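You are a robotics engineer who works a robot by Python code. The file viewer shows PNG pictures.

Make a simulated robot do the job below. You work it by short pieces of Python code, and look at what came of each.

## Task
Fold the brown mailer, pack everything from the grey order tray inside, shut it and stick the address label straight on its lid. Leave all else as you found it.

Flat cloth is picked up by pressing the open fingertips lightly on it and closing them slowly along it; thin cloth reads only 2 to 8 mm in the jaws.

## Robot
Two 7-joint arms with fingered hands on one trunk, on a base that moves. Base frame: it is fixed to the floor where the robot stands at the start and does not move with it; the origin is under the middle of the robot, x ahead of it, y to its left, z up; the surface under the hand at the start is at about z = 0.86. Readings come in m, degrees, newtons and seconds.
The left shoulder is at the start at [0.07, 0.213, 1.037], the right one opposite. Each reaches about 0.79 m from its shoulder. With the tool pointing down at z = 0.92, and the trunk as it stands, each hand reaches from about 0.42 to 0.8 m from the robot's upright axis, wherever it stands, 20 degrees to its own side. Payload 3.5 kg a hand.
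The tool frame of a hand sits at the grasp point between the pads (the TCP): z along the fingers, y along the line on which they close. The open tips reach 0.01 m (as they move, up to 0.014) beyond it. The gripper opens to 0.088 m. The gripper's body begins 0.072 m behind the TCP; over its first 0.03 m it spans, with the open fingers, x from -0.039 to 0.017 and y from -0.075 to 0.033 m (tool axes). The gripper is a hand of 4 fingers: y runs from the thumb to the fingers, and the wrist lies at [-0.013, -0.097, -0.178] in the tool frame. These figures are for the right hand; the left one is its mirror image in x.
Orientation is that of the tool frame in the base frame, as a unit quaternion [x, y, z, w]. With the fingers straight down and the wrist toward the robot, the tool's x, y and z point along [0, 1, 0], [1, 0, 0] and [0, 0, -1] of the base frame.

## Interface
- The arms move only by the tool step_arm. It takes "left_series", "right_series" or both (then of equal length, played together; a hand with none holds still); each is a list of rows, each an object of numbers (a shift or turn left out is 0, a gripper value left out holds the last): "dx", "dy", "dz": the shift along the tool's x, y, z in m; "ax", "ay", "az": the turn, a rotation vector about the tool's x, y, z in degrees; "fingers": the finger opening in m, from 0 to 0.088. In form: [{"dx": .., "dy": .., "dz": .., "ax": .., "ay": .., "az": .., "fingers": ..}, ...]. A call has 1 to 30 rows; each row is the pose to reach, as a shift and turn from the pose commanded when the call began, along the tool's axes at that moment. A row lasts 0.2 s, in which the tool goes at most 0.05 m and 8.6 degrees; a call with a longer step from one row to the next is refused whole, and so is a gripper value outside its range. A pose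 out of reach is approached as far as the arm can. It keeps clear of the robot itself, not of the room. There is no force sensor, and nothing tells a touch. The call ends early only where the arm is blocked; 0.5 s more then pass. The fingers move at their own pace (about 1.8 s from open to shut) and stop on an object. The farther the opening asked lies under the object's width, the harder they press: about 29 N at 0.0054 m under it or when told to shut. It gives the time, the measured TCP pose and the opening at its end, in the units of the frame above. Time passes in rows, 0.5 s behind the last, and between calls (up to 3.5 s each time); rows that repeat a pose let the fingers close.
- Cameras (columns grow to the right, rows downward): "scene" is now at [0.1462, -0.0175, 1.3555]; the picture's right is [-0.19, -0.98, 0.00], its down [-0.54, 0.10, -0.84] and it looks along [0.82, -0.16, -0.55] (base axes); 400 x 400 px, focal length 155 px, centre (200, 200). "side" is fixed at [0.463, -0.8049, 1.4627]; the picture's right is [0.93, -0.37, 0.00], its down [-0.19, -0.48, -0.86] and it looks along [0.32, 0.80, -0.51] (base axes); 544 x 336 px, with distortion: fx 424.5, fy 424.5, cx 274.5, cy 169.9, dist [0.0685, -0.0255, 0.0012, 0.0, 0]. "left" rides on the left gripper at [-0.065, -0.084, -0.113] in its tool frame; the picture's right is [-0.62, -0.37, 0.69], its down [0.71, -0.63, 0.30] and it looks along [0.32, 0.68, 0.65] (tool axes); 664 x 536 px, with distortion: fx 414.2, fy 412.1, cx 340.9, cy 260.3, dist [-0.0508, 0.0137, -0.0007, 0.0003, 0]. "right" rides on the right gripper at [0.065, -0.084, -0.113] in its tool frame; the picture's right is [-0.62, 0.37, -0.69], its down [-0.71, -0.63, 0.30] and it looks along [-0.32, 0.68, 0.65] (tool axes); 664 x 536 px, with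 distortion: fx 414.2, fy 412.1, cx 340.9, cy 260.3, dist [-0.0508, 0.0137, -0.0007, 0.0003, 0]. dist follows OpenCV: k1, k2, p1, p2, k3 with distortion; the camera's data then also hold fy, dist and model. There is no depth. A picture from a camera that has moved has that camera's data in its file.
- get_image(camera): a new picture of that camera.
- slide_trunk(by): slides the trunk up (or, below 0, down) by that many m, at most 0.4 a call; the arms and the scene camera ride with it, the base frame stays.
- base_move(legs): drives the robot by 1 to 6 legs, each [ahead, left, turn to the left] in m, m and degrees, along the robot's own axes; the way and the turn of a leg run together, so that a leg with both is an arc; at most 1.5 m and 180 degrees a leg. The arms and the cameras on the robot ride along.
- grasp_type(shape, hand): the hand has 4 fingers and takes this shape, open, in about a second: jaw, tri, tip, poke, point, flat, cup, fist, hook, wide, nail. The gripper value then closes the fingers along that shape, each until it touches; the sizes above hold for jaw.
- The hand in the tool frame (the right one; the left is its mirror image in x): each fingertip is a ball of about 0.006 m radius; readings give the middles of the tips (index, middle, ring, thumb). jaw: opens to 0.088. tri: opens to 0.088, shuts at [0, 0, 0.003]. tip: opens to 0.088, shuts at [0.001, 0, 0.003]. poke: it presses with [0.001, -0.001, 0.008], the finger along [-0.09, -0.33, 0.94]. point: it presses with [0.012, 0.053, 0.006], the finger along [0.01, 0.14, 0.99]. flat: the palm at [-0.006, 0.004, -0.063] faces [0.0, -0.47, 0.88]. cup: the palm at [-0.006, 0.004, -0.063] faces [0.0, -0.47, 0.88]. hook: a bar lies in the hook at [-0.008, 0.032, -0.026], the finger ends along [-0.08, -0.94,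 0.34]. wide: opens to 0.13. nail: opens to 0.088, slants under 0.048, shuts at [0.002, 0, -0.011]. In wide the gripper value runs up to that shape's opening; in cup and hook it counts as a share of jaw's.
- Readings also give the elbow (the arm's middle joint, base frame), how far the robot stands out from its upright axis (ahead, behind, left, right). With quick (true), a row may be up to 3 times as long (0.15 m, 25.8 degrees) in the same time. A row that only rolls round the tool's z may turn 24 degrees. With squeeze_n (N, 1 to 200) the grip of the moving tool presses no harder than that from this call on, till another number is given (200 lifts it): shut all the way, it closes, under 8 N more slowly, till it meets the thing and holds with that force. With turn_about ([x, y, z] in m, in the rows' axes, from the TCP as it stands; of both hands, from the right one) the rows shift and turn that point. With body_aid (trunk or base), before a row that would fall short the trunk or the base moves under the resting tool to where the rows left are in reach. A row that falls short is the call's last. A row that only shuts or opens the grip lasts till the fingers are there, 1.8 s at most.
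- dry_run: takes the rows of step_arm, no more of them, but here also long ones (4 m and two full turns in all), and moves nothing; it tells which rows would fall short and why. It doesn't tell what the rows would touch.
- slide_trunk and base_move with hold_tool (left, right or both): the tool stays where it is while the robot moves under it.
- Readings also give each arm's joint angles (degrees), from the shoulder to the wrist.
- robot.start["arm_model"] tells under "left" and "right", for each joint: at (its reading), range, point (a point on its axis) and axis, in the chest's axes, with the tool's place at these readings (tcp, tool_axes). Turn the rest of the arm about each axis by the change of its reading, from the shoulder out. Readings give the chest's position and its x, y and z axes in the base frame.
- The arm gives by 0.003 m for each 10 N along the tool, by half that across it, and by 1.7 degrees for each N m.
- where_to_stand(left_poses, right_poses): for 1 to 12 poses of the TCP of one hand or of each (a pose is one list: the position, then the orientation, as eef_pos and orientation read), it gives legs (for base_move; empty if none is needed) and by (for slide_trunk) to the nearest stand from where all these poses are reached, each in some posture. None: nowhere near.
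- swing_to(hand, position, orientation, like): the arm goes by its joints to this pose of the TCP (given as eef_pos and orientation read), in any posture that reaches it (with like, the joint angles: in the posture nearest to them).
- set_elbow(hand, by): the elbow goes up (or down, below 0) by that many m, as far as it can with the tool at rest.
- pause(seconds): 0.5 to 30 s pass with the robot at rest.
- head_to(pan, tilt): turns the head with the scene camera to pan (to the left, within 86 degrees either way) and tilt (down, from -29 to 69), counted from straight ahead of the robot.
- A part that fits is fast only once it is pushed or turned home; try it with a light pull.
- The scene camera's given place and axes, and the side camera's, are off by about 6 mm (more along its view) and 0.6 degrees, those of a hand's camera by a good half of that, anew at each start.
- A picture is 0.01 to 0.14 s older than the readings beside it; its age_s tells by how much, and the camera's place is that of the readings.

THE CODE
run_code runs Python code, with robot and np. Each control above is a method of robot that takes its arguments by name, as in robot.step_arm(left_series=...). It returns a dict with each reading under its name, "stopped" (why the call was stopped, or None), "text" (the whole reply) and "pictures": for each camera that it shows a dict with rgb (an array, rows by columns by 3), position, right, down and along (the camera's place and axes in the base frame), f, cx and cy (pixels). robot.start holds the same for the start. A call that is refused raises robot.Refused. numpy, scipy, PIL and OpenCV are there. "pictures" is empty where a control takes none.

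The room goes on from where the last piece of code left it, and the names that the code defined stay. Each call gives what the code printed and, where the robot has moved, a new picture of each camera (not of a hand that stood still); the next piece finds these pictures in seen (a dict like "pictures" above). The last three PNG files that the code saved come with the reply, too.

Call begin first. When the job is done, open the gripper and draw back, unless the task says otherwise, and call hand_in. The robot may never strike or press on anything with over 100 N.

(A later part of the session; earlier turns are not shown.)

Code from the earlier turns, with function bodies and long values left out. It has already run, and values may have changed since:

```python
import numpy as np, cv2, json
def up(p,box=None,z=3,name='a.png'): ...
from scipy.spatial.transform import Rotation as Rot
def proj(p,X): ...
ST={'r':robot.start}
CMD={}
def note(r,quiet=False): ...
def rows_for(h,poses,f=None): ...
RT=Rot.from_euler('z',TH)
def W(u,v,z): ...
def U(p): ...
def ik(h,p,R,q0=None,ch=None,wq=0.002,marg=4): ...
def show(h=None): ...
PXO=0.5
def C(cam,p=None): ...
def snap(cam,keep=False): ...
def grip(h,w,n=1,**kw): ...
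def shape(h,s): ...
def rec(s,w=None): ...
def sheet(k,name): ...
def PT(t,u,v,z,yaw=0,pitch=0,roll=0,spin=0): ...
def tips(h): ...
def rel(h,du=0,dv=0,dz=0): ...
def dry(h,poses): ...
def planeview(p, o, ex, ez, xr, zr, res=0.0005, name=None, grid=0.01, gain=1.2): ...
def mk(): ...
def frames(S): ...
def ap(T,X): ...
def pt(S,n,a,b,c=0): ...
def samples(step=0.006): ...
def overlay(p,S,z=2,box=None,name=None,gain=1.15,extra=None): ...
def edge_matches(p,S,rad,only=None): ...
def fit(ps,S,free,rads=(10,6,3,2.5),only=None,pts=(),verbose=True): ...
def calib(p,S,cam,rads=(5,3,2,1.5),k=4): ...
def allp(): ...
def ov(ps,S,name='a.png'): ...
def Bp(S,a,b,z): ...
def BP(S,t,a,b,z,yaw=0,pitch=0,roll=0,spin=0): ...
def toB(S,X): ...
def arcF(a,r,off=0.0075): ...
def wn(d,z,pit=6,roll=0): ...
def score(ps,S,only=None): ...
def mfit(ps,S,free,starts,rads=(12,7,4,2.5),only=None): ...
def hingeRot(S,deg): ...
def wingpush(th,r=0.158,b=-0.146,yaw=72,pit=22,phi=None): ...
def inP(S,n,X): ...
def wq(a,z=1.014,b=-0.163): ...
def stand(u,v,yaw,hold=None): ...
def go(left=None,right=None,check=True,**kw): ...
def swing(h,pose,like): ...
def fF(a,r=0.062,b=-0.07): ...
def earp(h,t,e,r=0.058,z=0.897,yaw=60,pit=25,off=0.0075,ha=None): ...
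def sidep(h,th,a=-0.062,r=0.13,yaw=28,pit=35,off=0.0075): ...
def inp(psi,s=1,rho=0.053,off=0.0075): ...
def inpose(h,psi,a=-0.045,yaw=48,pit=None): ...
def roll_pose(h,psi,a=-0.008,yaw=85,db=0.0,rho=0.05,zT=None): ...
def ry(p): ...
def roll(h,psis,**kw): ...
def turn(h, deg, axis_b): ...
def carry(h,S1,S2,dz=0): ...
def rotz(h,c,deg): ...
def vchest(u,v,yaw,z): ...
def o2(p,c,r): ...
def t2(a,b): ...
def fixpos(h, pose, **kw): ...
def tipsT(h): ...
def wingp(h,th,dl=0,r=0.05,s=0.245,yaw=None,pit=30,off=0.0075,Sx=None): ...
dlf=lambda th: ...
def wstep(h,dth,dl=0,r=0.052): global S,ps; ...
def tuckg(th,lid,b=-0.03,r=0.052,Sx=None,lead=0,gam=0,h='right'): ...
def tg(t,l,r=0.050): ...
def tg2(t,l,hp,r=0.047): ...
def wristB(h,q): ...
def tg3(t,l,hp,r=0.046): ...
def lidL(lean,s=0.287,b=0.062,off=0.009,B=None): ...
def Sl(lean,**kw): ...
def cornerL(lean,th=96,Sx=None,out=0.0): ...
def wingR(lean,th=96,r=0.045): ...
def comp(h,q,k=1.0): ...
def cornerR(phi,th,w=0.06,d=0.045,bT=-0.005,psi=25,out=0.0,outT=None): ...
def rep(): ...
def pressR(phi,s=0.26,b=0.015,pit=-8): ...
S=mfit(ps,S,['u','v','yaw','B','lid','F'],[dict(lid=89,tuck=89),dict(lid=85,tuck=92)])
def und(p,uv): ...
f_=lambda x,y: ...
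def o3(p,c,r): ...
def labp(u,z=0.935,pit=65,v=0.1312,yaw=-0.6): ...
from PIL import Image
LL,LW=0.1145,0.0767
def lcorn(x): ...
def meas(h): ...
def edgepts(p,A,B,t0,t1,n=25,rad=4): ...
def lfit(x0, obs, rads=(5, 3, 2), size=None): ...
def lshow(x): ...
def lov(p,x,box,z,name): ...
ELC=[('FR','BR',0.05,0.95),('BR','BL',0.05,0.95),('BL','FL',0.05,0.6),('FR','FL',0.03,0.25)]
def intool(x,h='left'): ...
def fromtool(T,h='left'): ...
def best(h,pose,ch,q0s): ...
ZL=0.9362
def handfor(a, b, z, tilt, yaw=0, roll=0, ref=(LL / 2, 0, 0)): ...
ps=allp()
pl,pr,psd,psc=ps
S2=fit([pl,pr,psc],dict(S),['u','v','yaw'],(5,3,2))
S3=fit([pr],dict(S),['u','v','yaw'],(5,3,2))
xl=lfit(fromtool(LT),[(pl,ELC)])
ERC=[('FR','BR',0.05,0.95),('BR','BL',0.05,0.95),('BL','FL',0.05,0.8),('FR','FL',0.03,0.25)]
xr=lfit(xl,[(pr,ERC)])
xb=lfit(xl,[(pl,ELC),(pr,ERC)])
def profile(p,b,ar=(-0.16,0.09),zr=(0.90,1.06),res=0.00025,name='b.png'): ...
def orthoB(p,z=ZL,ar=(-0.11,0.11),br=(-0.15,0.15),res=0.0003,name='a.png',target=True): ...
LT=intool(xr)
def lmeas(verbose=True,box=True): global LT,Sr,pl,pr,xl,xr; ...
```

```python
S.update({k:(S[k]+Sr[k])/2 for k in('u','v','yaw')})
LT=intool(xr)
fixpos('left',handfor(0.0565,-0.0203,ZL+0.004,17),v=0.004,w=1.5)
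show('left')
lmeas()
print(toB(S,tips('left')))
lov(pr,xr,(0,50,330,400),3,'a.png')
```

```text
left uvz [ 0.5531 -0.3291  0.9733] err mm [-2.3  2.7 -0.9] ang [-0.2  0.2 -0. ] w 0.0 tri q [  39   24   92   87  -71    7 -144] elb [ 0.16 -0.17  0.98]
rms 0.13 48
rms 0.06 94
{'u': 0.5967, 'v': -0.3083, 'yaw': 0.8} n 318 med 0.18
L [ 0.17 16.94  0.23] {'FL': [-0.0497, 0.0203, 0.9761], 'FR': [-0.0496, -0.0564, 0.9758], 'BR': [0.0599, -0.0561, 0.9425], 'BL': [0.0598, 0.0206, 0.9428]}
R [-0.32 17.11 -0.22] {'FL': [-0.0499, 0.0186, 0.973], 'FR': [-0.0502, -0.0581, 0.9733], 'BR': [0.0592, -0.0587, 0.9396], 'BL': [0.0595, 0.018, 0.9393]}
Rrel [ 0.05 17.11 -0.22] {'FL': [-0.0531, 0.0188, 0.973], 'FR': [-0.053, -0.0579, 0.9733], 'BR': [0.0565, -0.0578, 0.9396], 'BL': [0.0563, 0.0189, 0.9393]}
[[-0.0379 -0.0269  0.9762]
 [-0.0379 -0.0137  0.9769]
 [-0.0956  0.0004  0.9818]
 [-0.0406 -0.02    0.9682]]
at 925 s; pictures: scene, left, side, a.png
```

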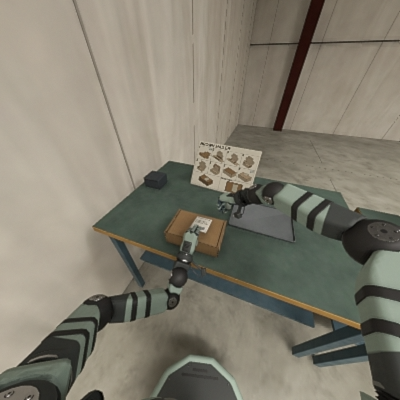

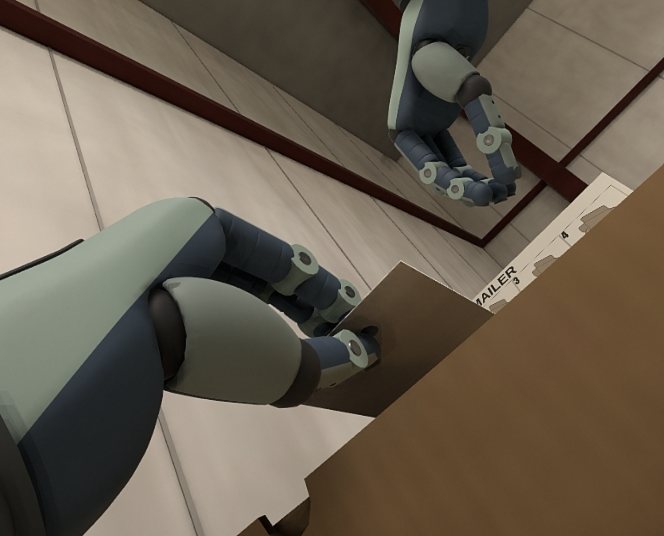

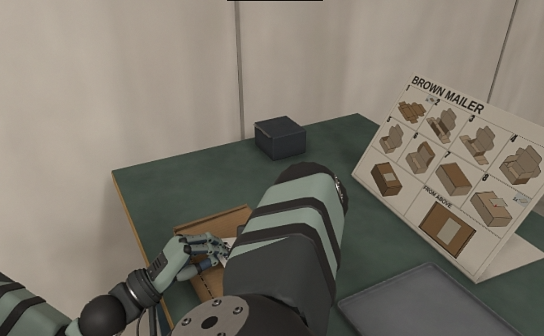

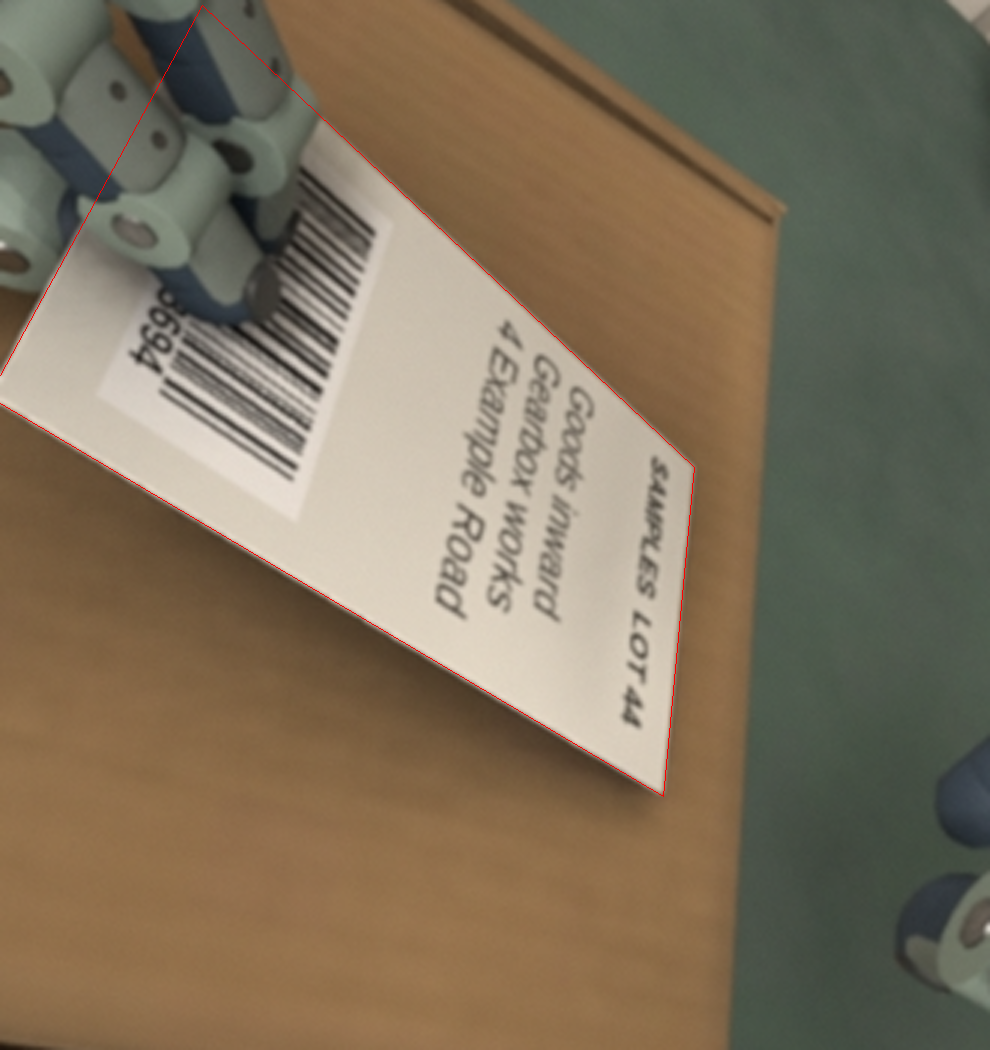

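```python
def lmove(da,db,dz,dpitch=0,dyaw=0,v=0.002):
    p,R=CMD['left'];y=np.radians(S['yaw'])
    Q=RT*Rot.from_euler('z',S['yaw'],degrees=True)
    dR=Q*Rot.from_euler('zy',[dyaw,-dpitch],degrees=True)*Q.inv()
    go(left=(p+Q.apply([da,db,dz]),dR*R),v=v,w=1.5)
lmove(-0.0015,0,-0.007)
show('left')
LT=intool(xr)
lmeas()
print(toB(S,tips('left')))
lov(pr,xr,(0,50,330,400),3,'a.png')
```

```text
left uvz [ 0.551  -0.3295  0.9681] err mm [-2.8  2.4  0.9] ang [-0.2  0.2 -0. ] w 0.0 tri q [  39   24   91   86  -72    6 -143] elb [ 0.16 -0.17  0.98]
code181:5: RuntimeWarning: invalid value encountered in divide
  uv=proj(p,X);d=uv[-1]-uv[0];d/=np.linalg.norm(d);nn=np.array([-d[1],d[0]])
rms 0.06 38
Traceback (most recent call last):
  File "code193", line 9, in <module>
    lmeas()
    ~~~~~^^
  File "code191", line 9, in lmeas
    xl=lfit(fromtool(LT),[(pl,ELC)],rads=(10,6,3,2));xr=lfit(xl,[(pr,ERC)],rads=(10,6,3,2))
                                                        ~~~~^^^^^^^^^^^^^^^^^^^^^^^^^^^^^^^
  File "code181", line 30, in lfit
    r=least_squares(res,x,loss='soft_l1',f_scale=0.3);x=r.x
  File "code181", line 29, in res
    return np.concatenate(o)
           ~~~~~~~~~~~~~~^^^
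ValueError: need at least one array to concatenate
at 926 s; pictures: scene, left, side
```

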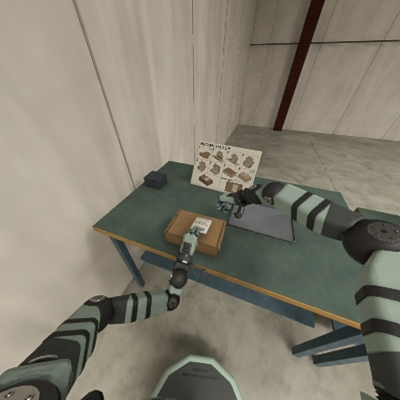

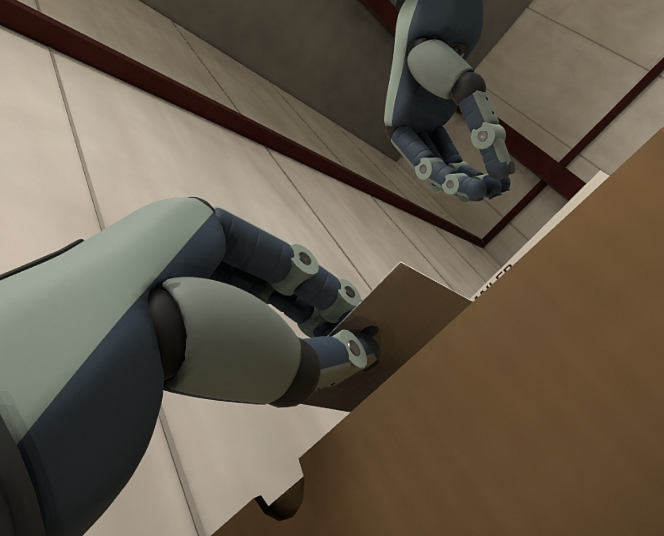

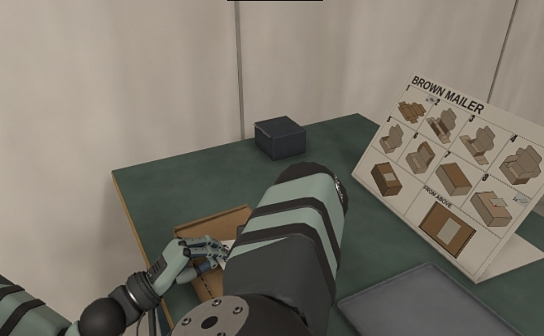

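```python
def rmeas(x0=None,rads=(14,8,4,2),E=None):
    global xr,pr,Sr
    pr=snap('right')
    xr=lfit(xr if x0 is None else x0,[(pr,E or ERC)],rads=rads)
    e=(RT.inv()*Rot.from_rotvec(xr[3:6])).as_euler('ZYX',degrees=True);e[0]-=S['yaw']
    print(e.round(2),{k:toB(S,U(v)).round(4).tolist() for k,v in lcorn(xr).items()})
x0=xr.copy();x0[:3]+=W(-0.002,0,-0.004)
rmeas(x0)
print(toB(S,tips('left')))
lov(pr,xr,(0,50,330,400),3,'a.png')
```

```text
rms 0.06 82
[-0.43 16.45  0.16] {'FL': [-0.0512, 0.0189, 0.9677], 'FR': [-0.0519, -0.0578, 0.9675], 'BR': [0.0579, -0.0587, 0.935], 'BL': [0.0586, 0.018, 0.9352]}
[[-0.04   -0.0272  0.971 ]
 [-0.0393 -0.0137  0.9706]
 [-0.0976  0.0001  0.9766]
 [-0.0426 -0.0203  0.963 ]]
at 926 s; pictures: a.png
```

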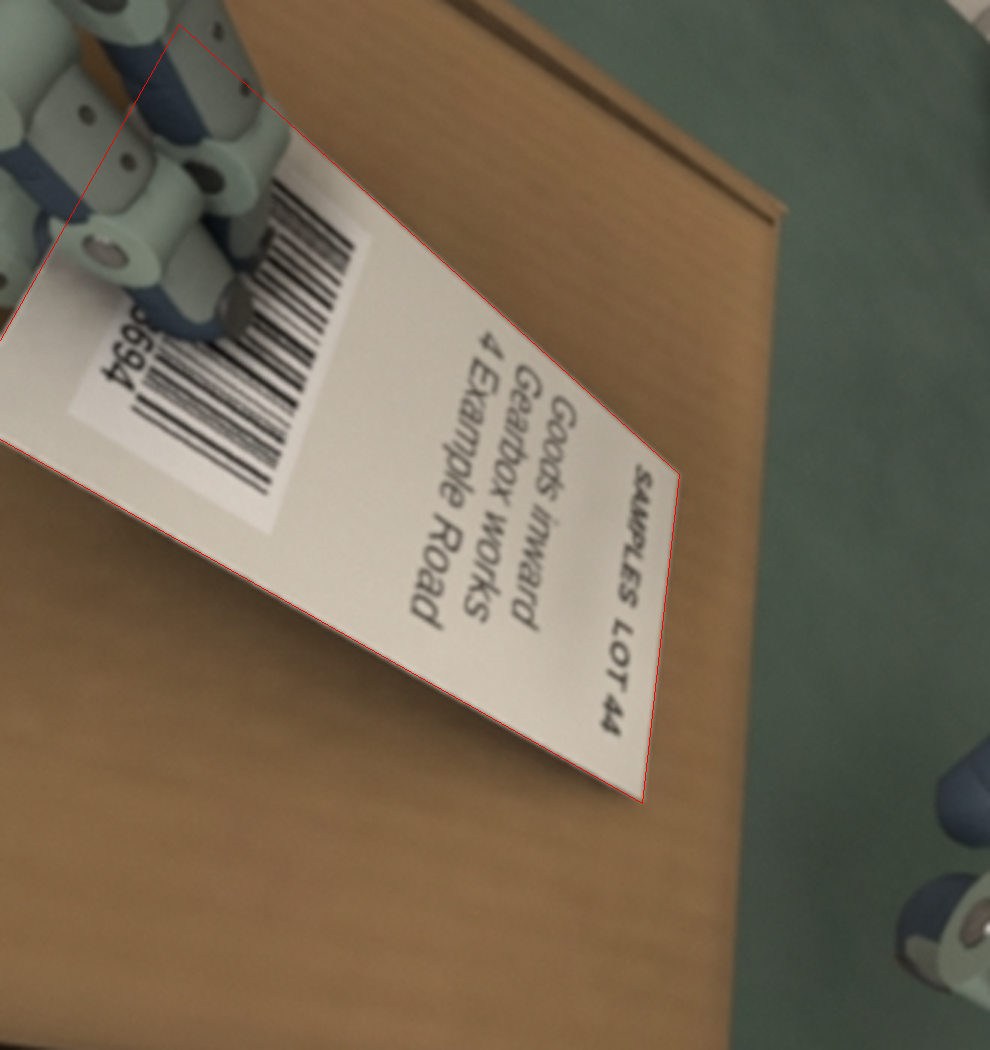

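```python
lmove(-0.0015,0,-0.007,-5,0.3)
show('left')
x0=xr.copy()
R0=Rot.from_rotvec(xr[3:6]);far=xr[:3]+R0.apply([LL/2,0,0]);R1=R0*Rot.from_euler('y',-3.5,degrees=True);x0=np.r_[far-R1.apply([LL/2,0,0]),R1.as_rotvec()]
rmeas(x0)
print(toB(S,tips('left')))
lov(pr,xr,(0,50,330,400),3,'a.png')
```

```text
left uvz [ 0.5496 -0.3302  0.9611] err mm [-2.7  1.6  0.9] ang [ 0.   0.1 -0.3] w 0.0 tri q [  38   26   93   90  -68   11 -146] elb [ 0.15 -0.16  0.98]
rms 0.06 74
[-0.46 12.15  0.13] {'FL': [-0.053, 0.0194, 0.9584], 'FR': [-0.0536, -0.0573, 0.9583], 'BR': [0.0583, -0.0582, 0.9341], 'BL': [0.0589, 0.0185, 0.9343]}
[[-0.0411 -0.0279  0.9637]
 [-0.0405 -0.0144  0.9633]
 [-0.0981 -0.0007  0.9743]
 [-0.0445 -0.021   0.956 ]]
at 927 s; pictures: scene, left, side, a.png
```

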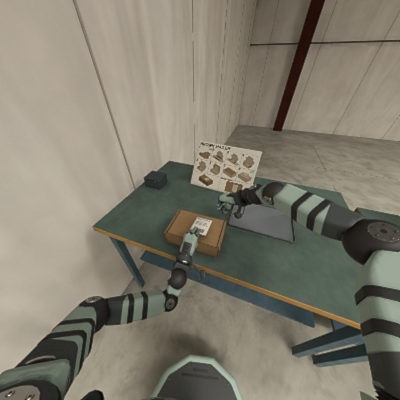

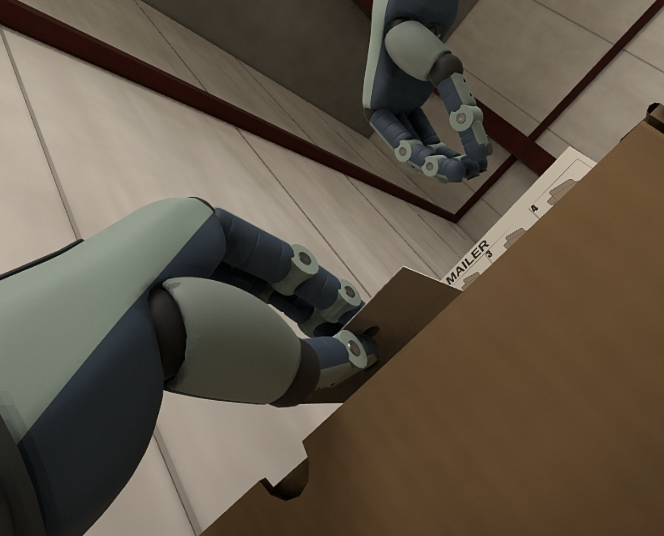

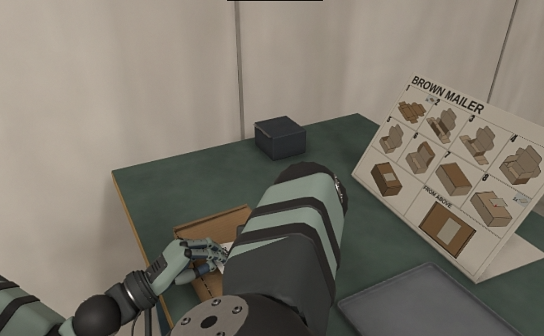

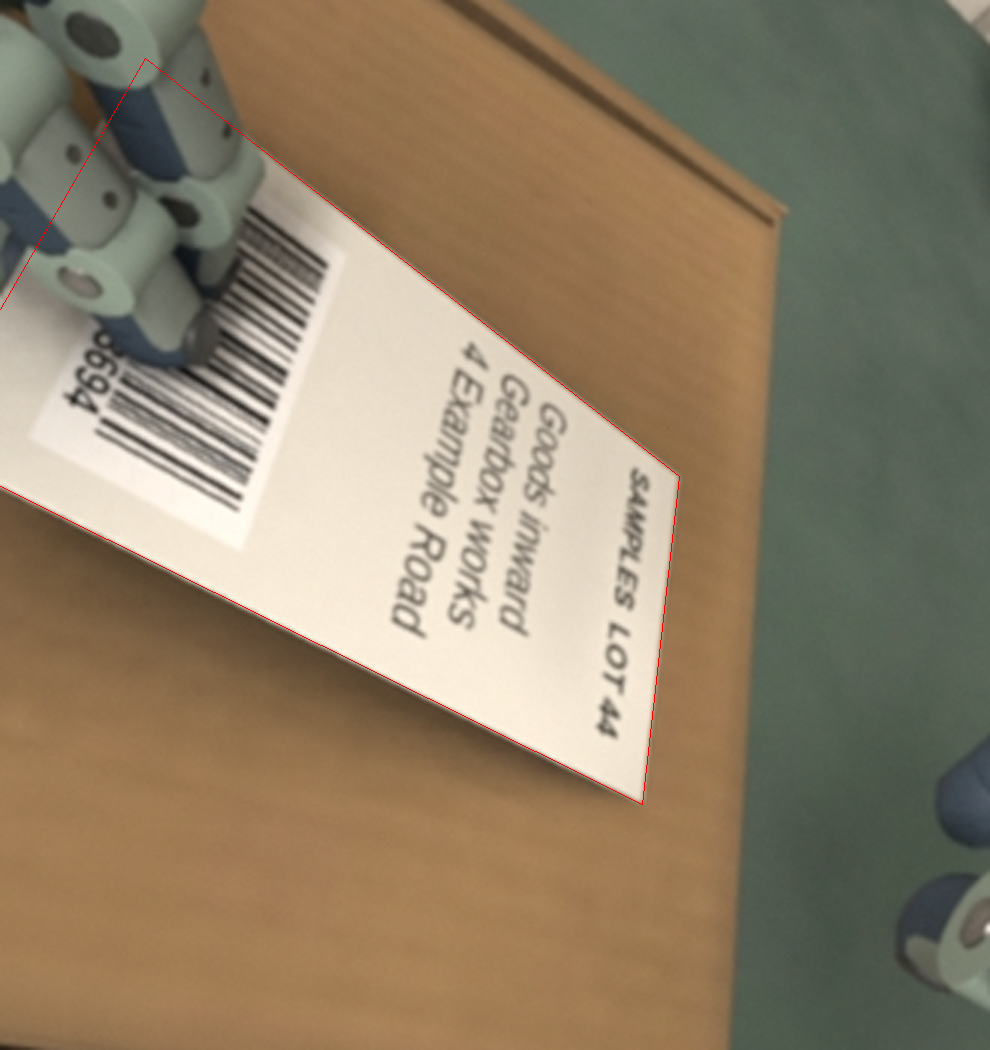

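```python
RV=[0,0,0.003]
go(right=[BP(S,RV,0.048,-0.019,0.99,60,6),BP(S,RV,0.048,-0.019,0.955,60,6)],v=0.008,w=3)
show('right');print(toB(S,tips('right')))
pr=snap('right');lov(pr,xr,(0,50,450,500),2,'a.png')
```

```text
right uvz [ 0.6416 -0.3242  0.9582] err mm [-0.2  1.9  0.2] ang [ 0.  -0.1 -0. ] w 0.003 jaw q [ 97   4  64  50  30 -15 -74] elb [ 0.41 -0.63  1.22]
[[ 0.048  -0.0078  0.9566]
 [ 0.0588 -0.0147  0.9554]
 [ 0.0723 -0.0203  0.9592]
 [ 0.0443 -0.0249  0.9553]]
at 931 s; pictures: scene, right, side, a.png
```

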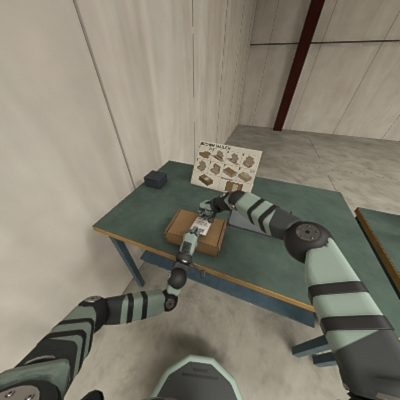

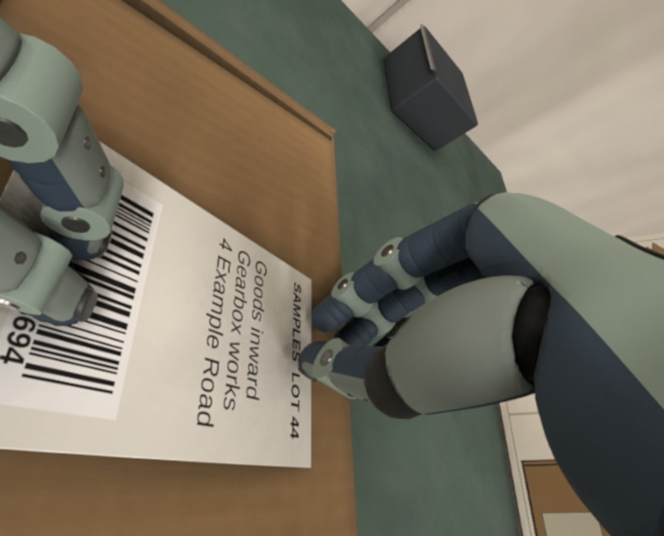

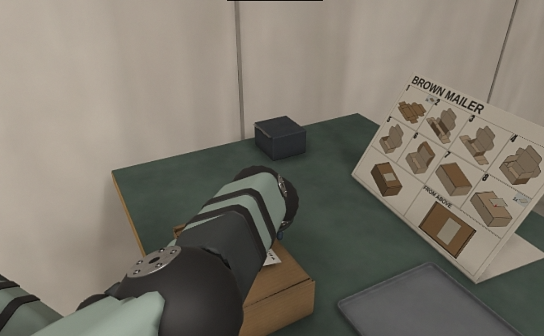

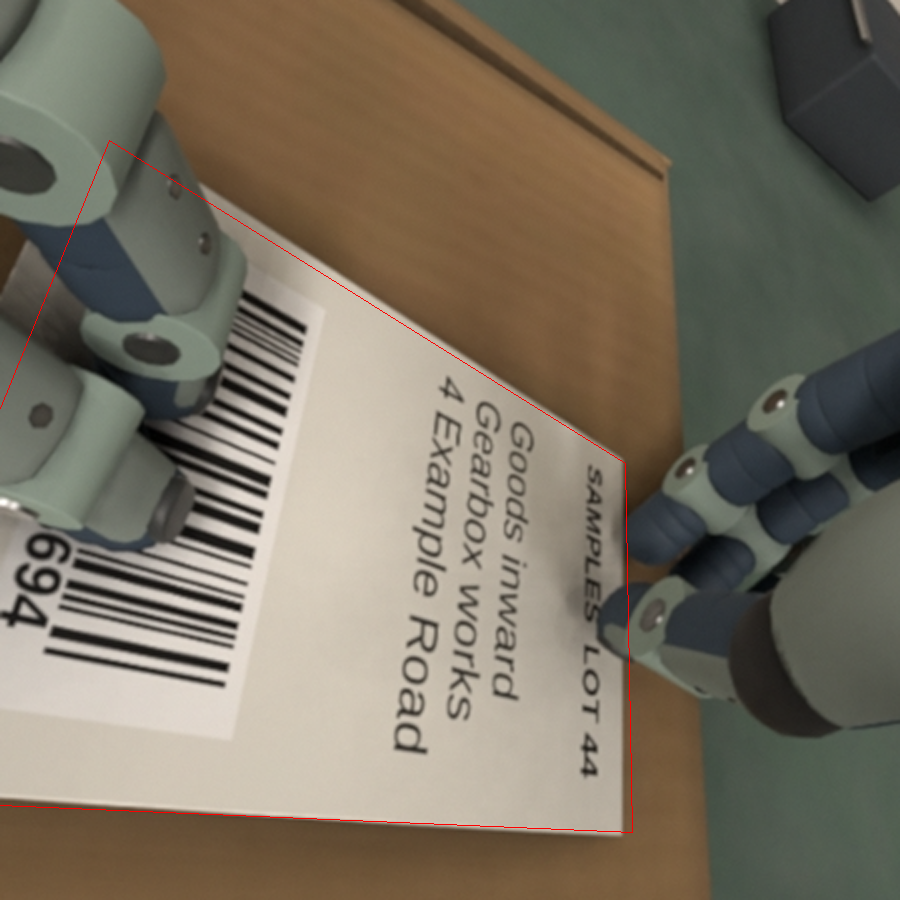

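```python
ER2=[('FR','BR',0.25,0.95),('BR','BL',0.03,0.35),('BR','BL',0.8,0.97),('BL','FL',0.05,0.75)]
rmeas(E=ER2,rads=(6,4,2))
go(right=[BP(S,RV,0.044,-0.021,0.950,60,5),BP(S,RV,0.044,-0.021,0.9425,60,5)],v=0.002,w=2)
show('right');print(toB(S,tips('right')));print(tipsT('right'));show('left')
rmeas(E=ER2,rads=(6,4,2));lov(pr,xr,(0,50,450,500),2,'a.png')
```

```text
rms 0.06 100
[-1.28 12.29  0.59] {'FL': [-0.0556, 0.0202, 0.9609], 'FR': [-0.0575, -0.0564, 0.9602], 'BR': [0.0544, -0.0589, 0.9358], 'BL': [0.0563, 0.0178, 0.9366]}
right uvz [ 0.6391 -0.325   0.9521] err mm [1.2 3.1 6.6] ang [ 0.4 -0.2 -0.1] w 0.0052 jaw q [ 97   4  64  50  29 -15 -74] elb [ 0.41 -0.63  1.21]
[[ 0.0455 -0.0086  0.9504]
 [ 0.0563 -0.0155  0.9492]
 [ 0.0698 -0.0211  0.9529]
 [ 0.0429 -0.0241  0.9495]]
[[ 0.0045  0.0082  0.0025]
 [-0.0083  0.0075  0.0036]
 [-0.0228  0.0098  0.0001]
 [-0.001  -0.0065  0.002 ]]
left uvz [ 0.5487 -0.3283  0.9596] err mm [-3.7  3.6 -0.6] ang [-0.   0.1 -0.2] w 0.0004 tri q [  38   26   93   91  -68   11 -146] elb [ 0.16 -0.16  0.98]
rms 0.14 95
[-0.97 12.45  0.01] {'FL': [-0.0557, 0.0213, 0.9601], 'FR': [-0.057, -0.0554, 0.9601], 'BR': [0.0548, -0.0573, 0.9354], 'BL': [0.056, 0.0194, 0.9354]}
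at 933 s; pictures: scene, right, side, a.png
```

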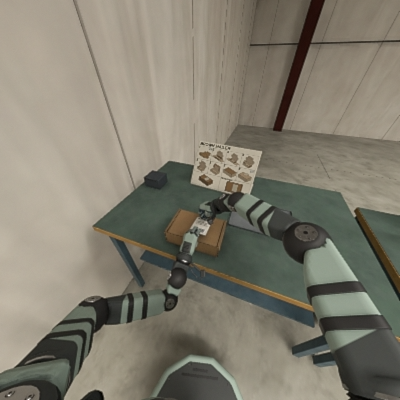

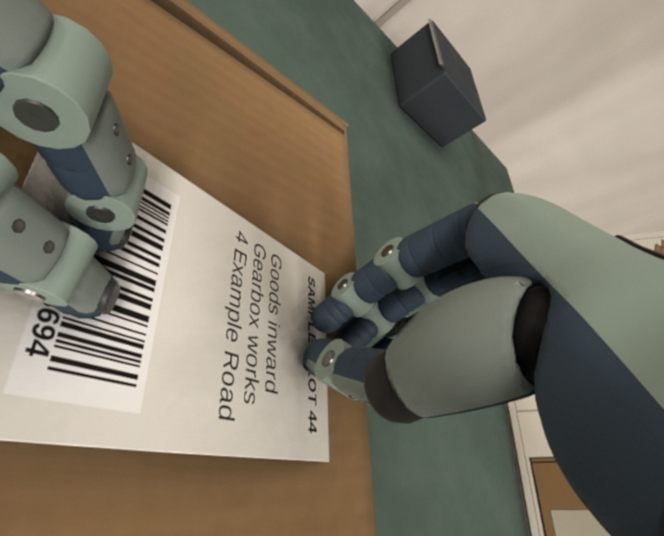

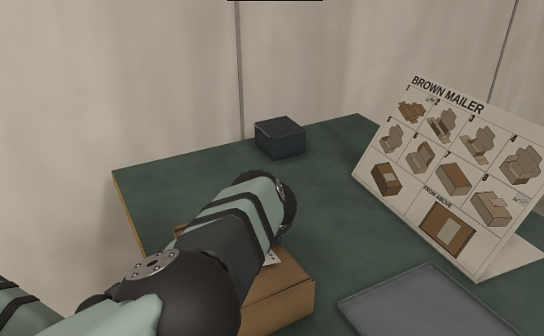

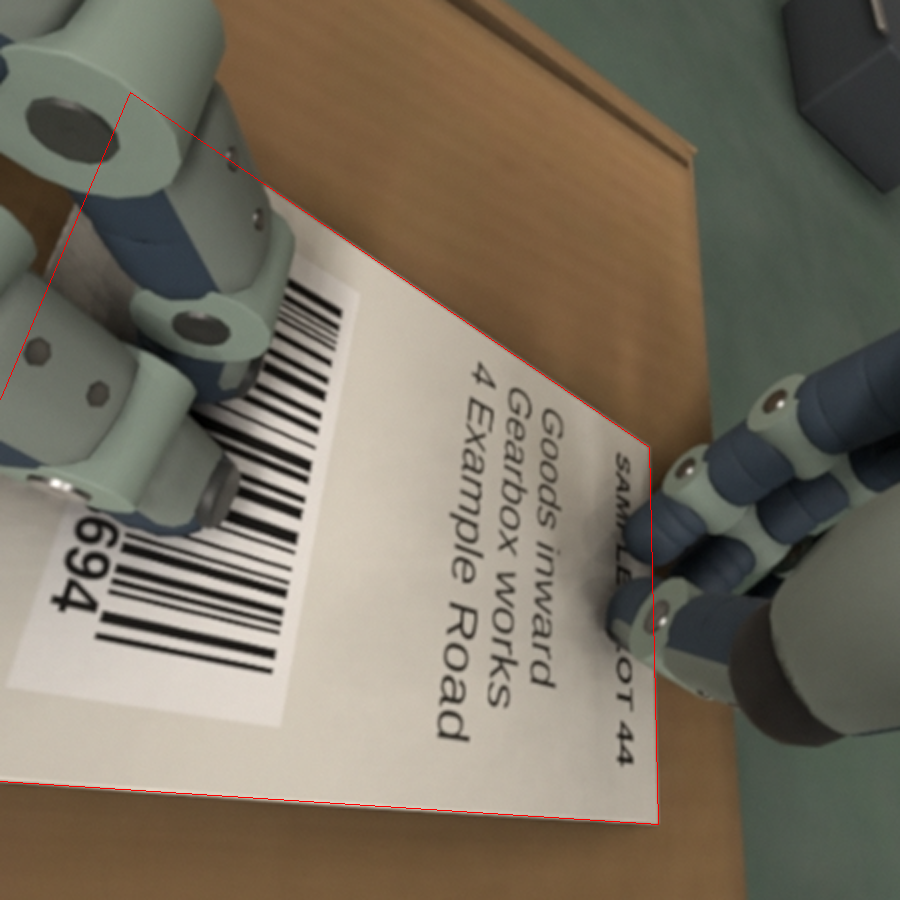

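```python
note(robot.pause(seconds=1.0))
show('right');print(toB(S,tips('right')));print(tipsT('right'));show('left');print(ST['r']['chest position'])
pr=snap('right');up(pr,(260,260,420,420),6,'a.png')
X=W(*Bp(S,*toB(S,tips('right'))[3]));print(proj(pr,X[None]))
psc=snap('scene');up(psc,(160,180,250,270),10,'b.png')
```

```text
right uvz [ 0.6396 -0.324   0.9525] err mm [1.8 4.2 7. ] ang [ 0.5 -0.4 -0.3] w 0.0027 jaw q [ 97   4  64  50  29 -15 -74] elb [ 0.41 -0.63  1.21]
[[ 0.0461 -0.0076  0.9508]
 [ 0.0568 -0.0145  0.9497]
 [ 0.0703 -0.0202  0.9534]
 [ 0.0426 -0.0232  0.9495]]
[[ 0.0045  0.0082  0.0025]
 [-0.0083  0.0075  0.0036]
 [-0.0228  0.0098  0.0001]
 [-0.0004 -0.0071  0.0023]]
left uvz [ 0.5485 -0.3283  0.9598] err mm [-3.9  3.6 -0.4] ang [-0.   0.1 -0.2] w 0.0 tri q [  38   26   93   91  -68   11 -146] elb [ 0.16 -0.16  0.98]
[0.0656, -0.5194, 1.1923]
[[329.1926 355.0304]]
at 934 s; pictures: scene, side, a.png, b.png
```

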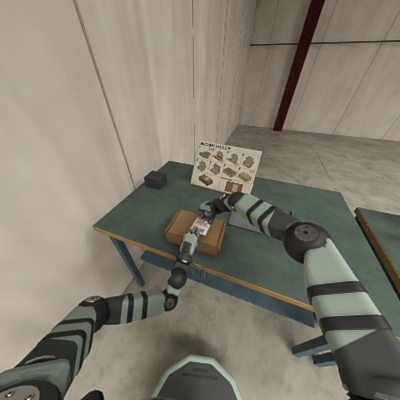

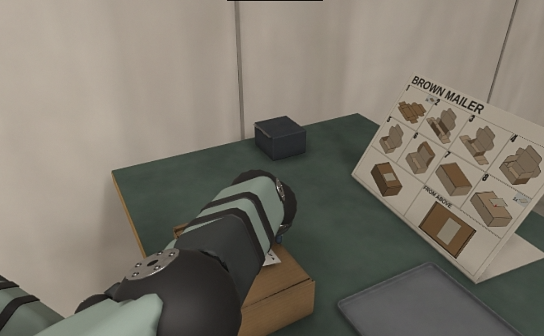

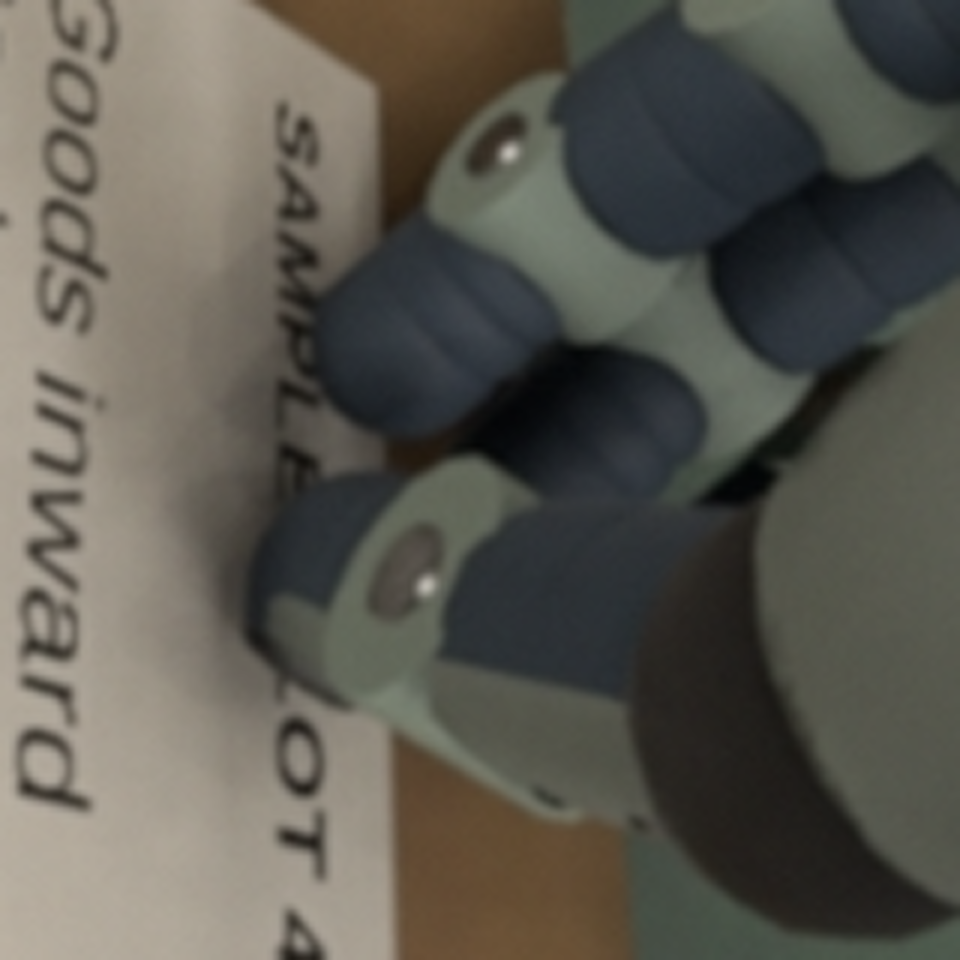

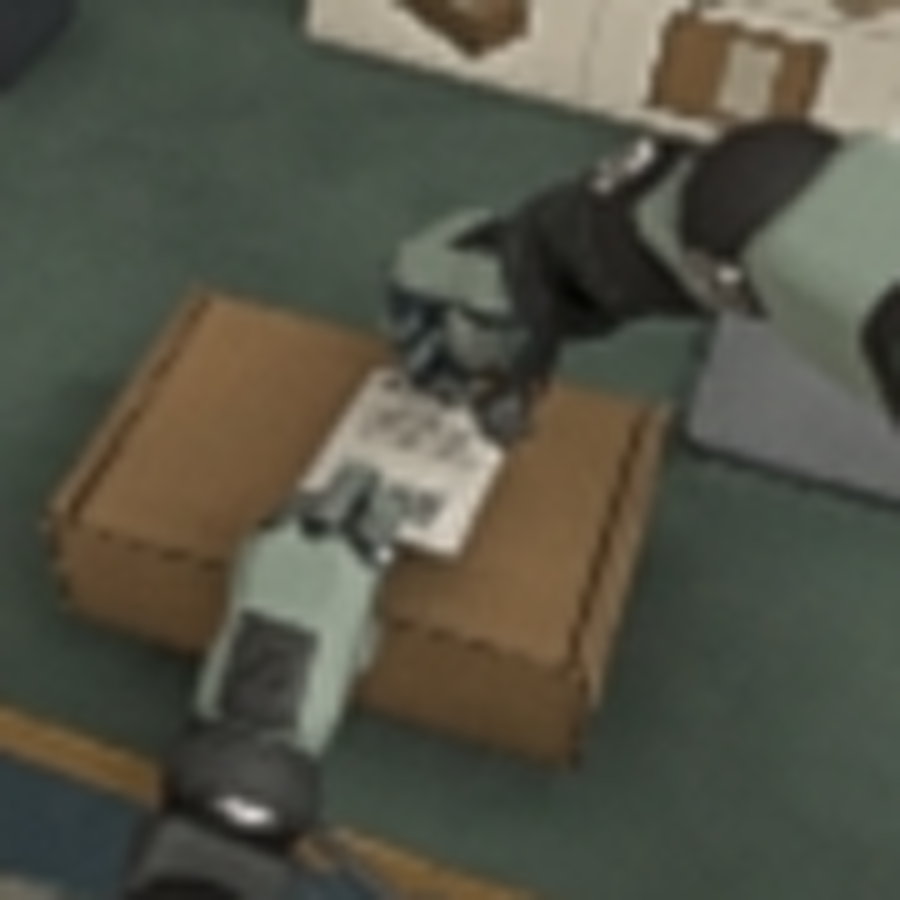

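```python
go(right=rel('right',0,0,0.002),v=0.002)
lmove(0,0,0.002,-4,0)
grip('left',0.008)
note(robot.pause(seconds=0.5))
show('right');show('left');print(toB(S,tips('left')));print(tipsT('left'))
rmeas(E=ER2,rads=(10,6,4,2));lov(pr,xr,(0,50,450,500),2,'a.png')
```

```text
right uvz [ 0.6395 -0.324   0.9524] err mm [1.7 4.2 4.9] ang [ 0.  -0.3 -0.2] w 0.0051 jaw q [ 97   4  63  50  30 -15 -74] elb [ 0.41 -0.63  1.22]
left uvz [ 0.5499 -0.3279  0.9614] err mm [-2.5  4.  -0.8] ang [ 0.  -0.1 -0.3] w 0.0084 tri q [  40   28   93   95  -65   16 -147] elb [ 0.15 -0.15  0.98]
[[-0.0382 -0.0262  0.9677]
 [-0.0395 -0.0109  0.9688]
 [-0.0968  0.0016  0.9781]
 [-0.0465 -0.0197  0.9506]]
[[-0.0071  0.0079  0.0031]
 [ 0.0082  0.0087  0.0015]
 [ 0.0209 -0.0037 -0.0552]
 [-0.0004 -0.0109  0.0017]]
rms 0.16 94
[-0.59 10.57 -0.03] {'FL': [-0.0584, 0.0188, 0.9571], 'FR': [-0.0592, -0.0579, 0.9571], 'BR': [0.0534, -0.059, 0.9361], 'BL': [0.0541, 0.0177, 0.9361]}
at 938 s; pictures: scene, left, side, a.png
```

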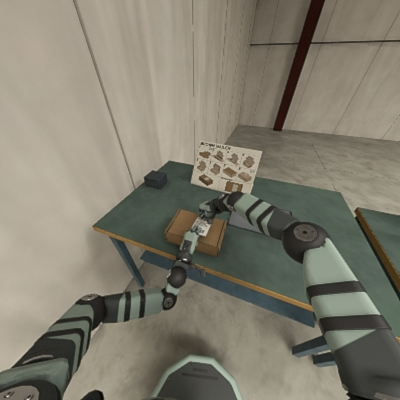

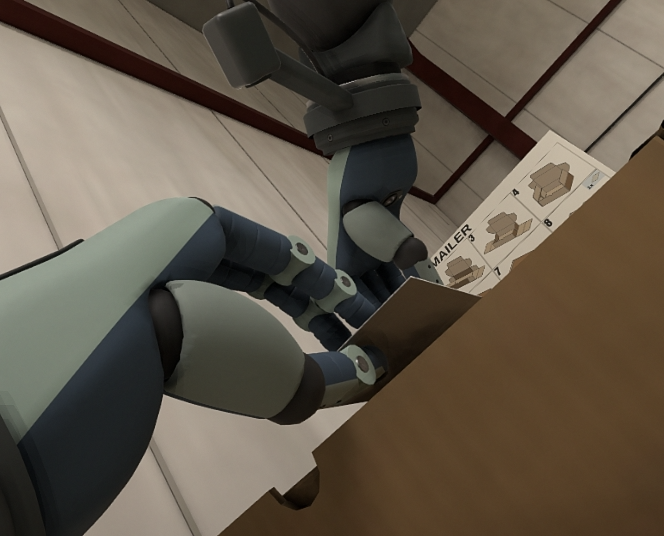

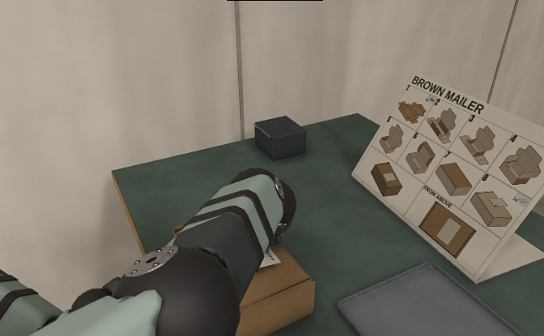

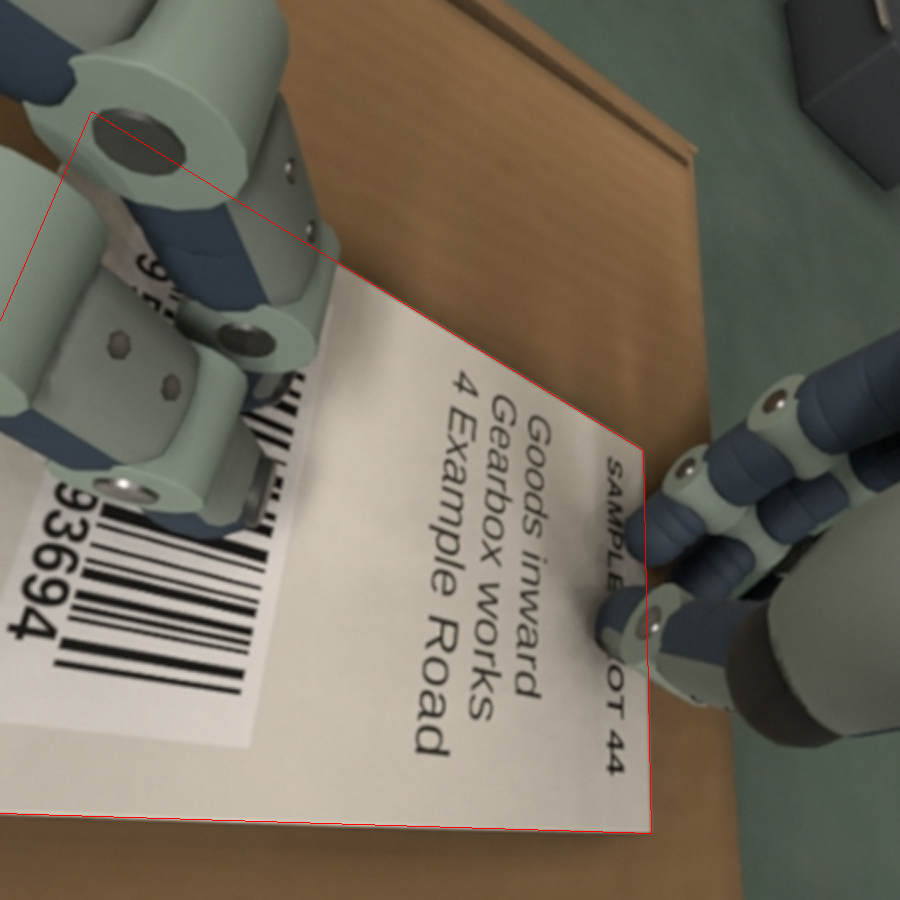

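```python
for yaw,pit in((66,3),(70,3),(60,-5)):
    pose=BP(S,RV,0.042,-0.036,0.943,yaw,pit);print(ik('right',*pose));print(robot.dry_run(right_series=rows_for('right',[pose]))['text'][:300])
go(right=[BP(S,RV,0.044,-0.021,0.956,60,5),BP(S,RV,0.042,-0.036,0.956,66,4)],v=0.004,w=2)
show('right');print(toB(S,tips('right')))
go(right=[BP(S,RV,0.042,-0.036,0.948,66,4)],v=0.002,w=2)
show('right');print(toB(S,tips('right')));show('left')
rmeas(E=ER2,rads=(10,6,4,2));lov(pr,xr,(0,50,450,500),2,'a.png')
```

```text
(array([ 96.8348,   4.4184,  60.8193,  47.2487,  28.9686, -23.0137, -79.2007]), np.float64(5.562490353850354e-06), np.float64(0.002423570180326509), array([ 0.4098, -0.6338,  1.214 ]))
every row is in reach
right fingertips at the last pose, as now bent (base frame): [[0.668, -0.257, 0.943], [0.681, -0.261, 0.943], [0.695, -0.265, 0.946], [0.668, -0.276, 0.943]]
(array([ 96.4846,   3.3477,  59.2051,  44.1323,  27.3911, -27.9416, -81.8369]), np.float64(1.1733622209776845e-05), np.float64(0.004656269770619079), array([ 0.4086, -0.6288,  1.2115]))
every row is in reach
right fingertips at the last pose, as now bent (base frame): [[0.667, -0.258, 0.943], [0.681, -0.261, 0.943], [0.695, -0.263, 0.946], [0.668, -0.276, 0.943]]
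(array([ 96.8395,   0.    ,  63.8985,  41.7952,  40.4087, -21.0868, -78.7297]), np.float64(0.006053928285950818), np.float64(2.0160097111457547), array([ 0.4026, -0.6114,  1.2153]))
every row is in reach
right fingertips at the last pose, as now bent (base frame): [[0.669, -0.257, 0.942], [0.682, -0.263, 0.942], [0.695, -0.267, 0.945], [0.667, -0.276, 0.945]]
right uvz [ 0.6366 -0.3402  0.9581] err mm [ 0.4  3.  -0.9] ang [-0.  -0.2 -0.1] w 0.0041 jaw q [ 99   6  62  51  29 -21 -78] elb [ 0.41 -0.64  1.23]
[[ 0.0417 -0.0237  0.9562]
 [ 0.0531 -0.0295  0.9551]
 [ 0.0671 -0.0336  0.9588]
 [ 0.0381 -0.0409  0.9561]]
right uvz [ 0.6349 -0.3413  0.9504] err mm [-1.3  1.9 -0.6] ang [-0.  -0.2 -0.1] w 0.0043 jaw q [ 98   6  62  51  28 -21 -78] elb [ 0.41 -0.64  1.22]
[[ 0.04   -0.0248  0.9485]
 [ 0.0514 -0.0306  0.9474]
 [ 0.0655 -0.0347  0.9511]
 [ 0.0375 -0.0411  0.9476]]
left uvz [ 0.5501 -0.328   0.9615] err mm [-2.3  3.9 -0.7] ang [ 0.1 -0.1 -0.4] w 0.0089 tri q [  40   28   93   95  -65   16 -147] elb [ 0.15 -0.15  0.98]
rms 0.27 92
[-0.78 10.95  0.07] {'FL': [-0.0585, 0.019, 0.9561], 'FR': [-0.0596, -0.0577, 0.956], 'BR': [0.0528, -0.0592, 0.9342], 'BL': [0.0539, 0.0175, 0.9343]}
at 942 s; pictures: scene, right, side, a.png
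```

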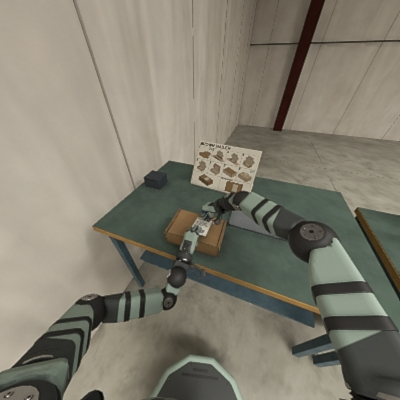

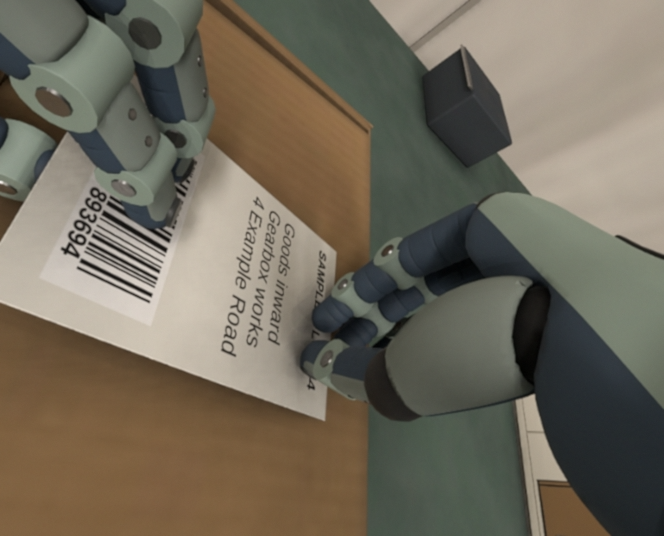

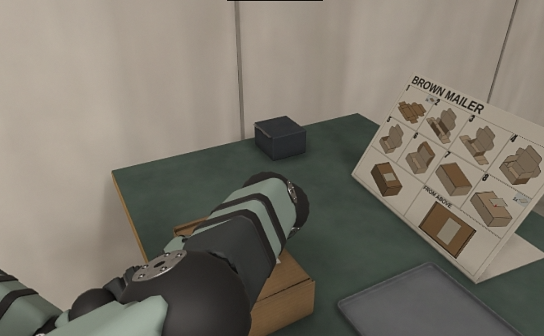

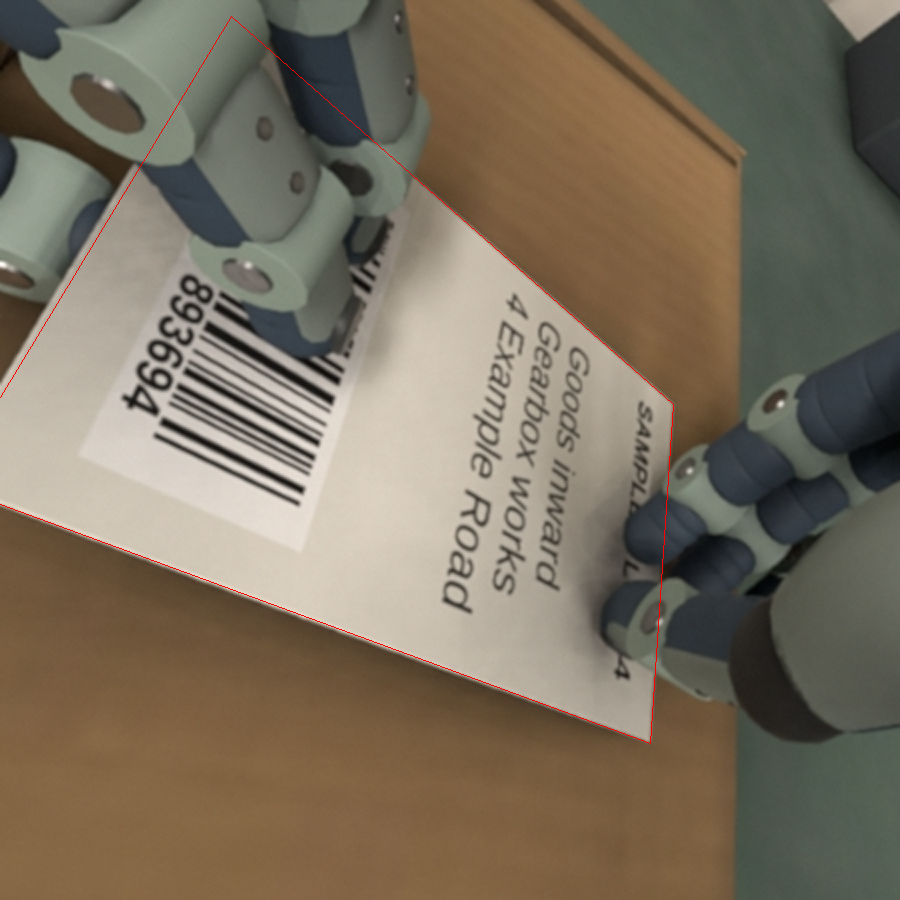

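```python
go(right=[BP(S,RV,0.042,-0.036,0.9435,66,4)],v=0.0015,w=2)
show('right');print(toB(S,tips('right')))
go(right=[BP(S,RV,0.042,-0.036,0.9395,66,4)],v=0.0015,w=2)
show('right');print(toB(S,tips('right')));show('left')
ER3=[('FR','BR',0.25,0.95),('BR','BL',0.02,0.12),('BR','BL',0.7,0.97),('BL','FL',0.05,0.55),('FR','FL',0.25,0.5)]
rmeas(E=ER3,rads=(10,6,4,2));lov(pr,xr,(0,50,450,500),2,'a.png')
```

```text
right uvz [ 0.636  -0.3417  0.9507] err mm [-0.2  1.5  4.2] ang [-0.  -0.2 -0.1] w 0.0041 jaw q [ 98   6  61  50  28 -21 -78] elb [ 0.41 -0.64  1.22]
[[ 0.041  -0.0253  0.9488]
 [ 0.0525 -0.031   0.9477]
 [ 0.0665 -0.0351  0.9514]
 [ 0.0386 -0.0415  0.9479]]
right uvz [ 0.637  -0.3407  0.9518] err mm [0.8 2.5 9.3] ang [ 0.1 -0.4 -0.1] w 0.0047 jaw q [ 97   5  61  49  28 -22 -78] elb [ 0.41 -0.64  1.22]
[[ 0.0421 -0.0243  0.9499]
 [ 0.0535 -0.0301  0.9488]
 [ 0.0676 -0.0341  0.9525]
 [ 0.0382 -0.0406  0.9493]]
left uvz [ 0.5499 -0.3284  0.9613] err mm [-2.5  3.5 -0.9] ang [ 0.1 -0.1 -0.2] w 0.0109 tri q [  40   28   93   94  -65   16 -147] elb [ 0.16 -0.15  0.98]
rms 0.18 124
[-0.71  9.26 -0.07] {'FL': [-0.0594, 0.0191, 0.9534], 'FR': [-0.0604, -0.0575, 0.9535], 'BR': [0.0526, -0.0589, 0.935], 'BL': [0.0536, 0.0178, 0.935]}
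at 944 s; pictures: scene, side, a.png
```

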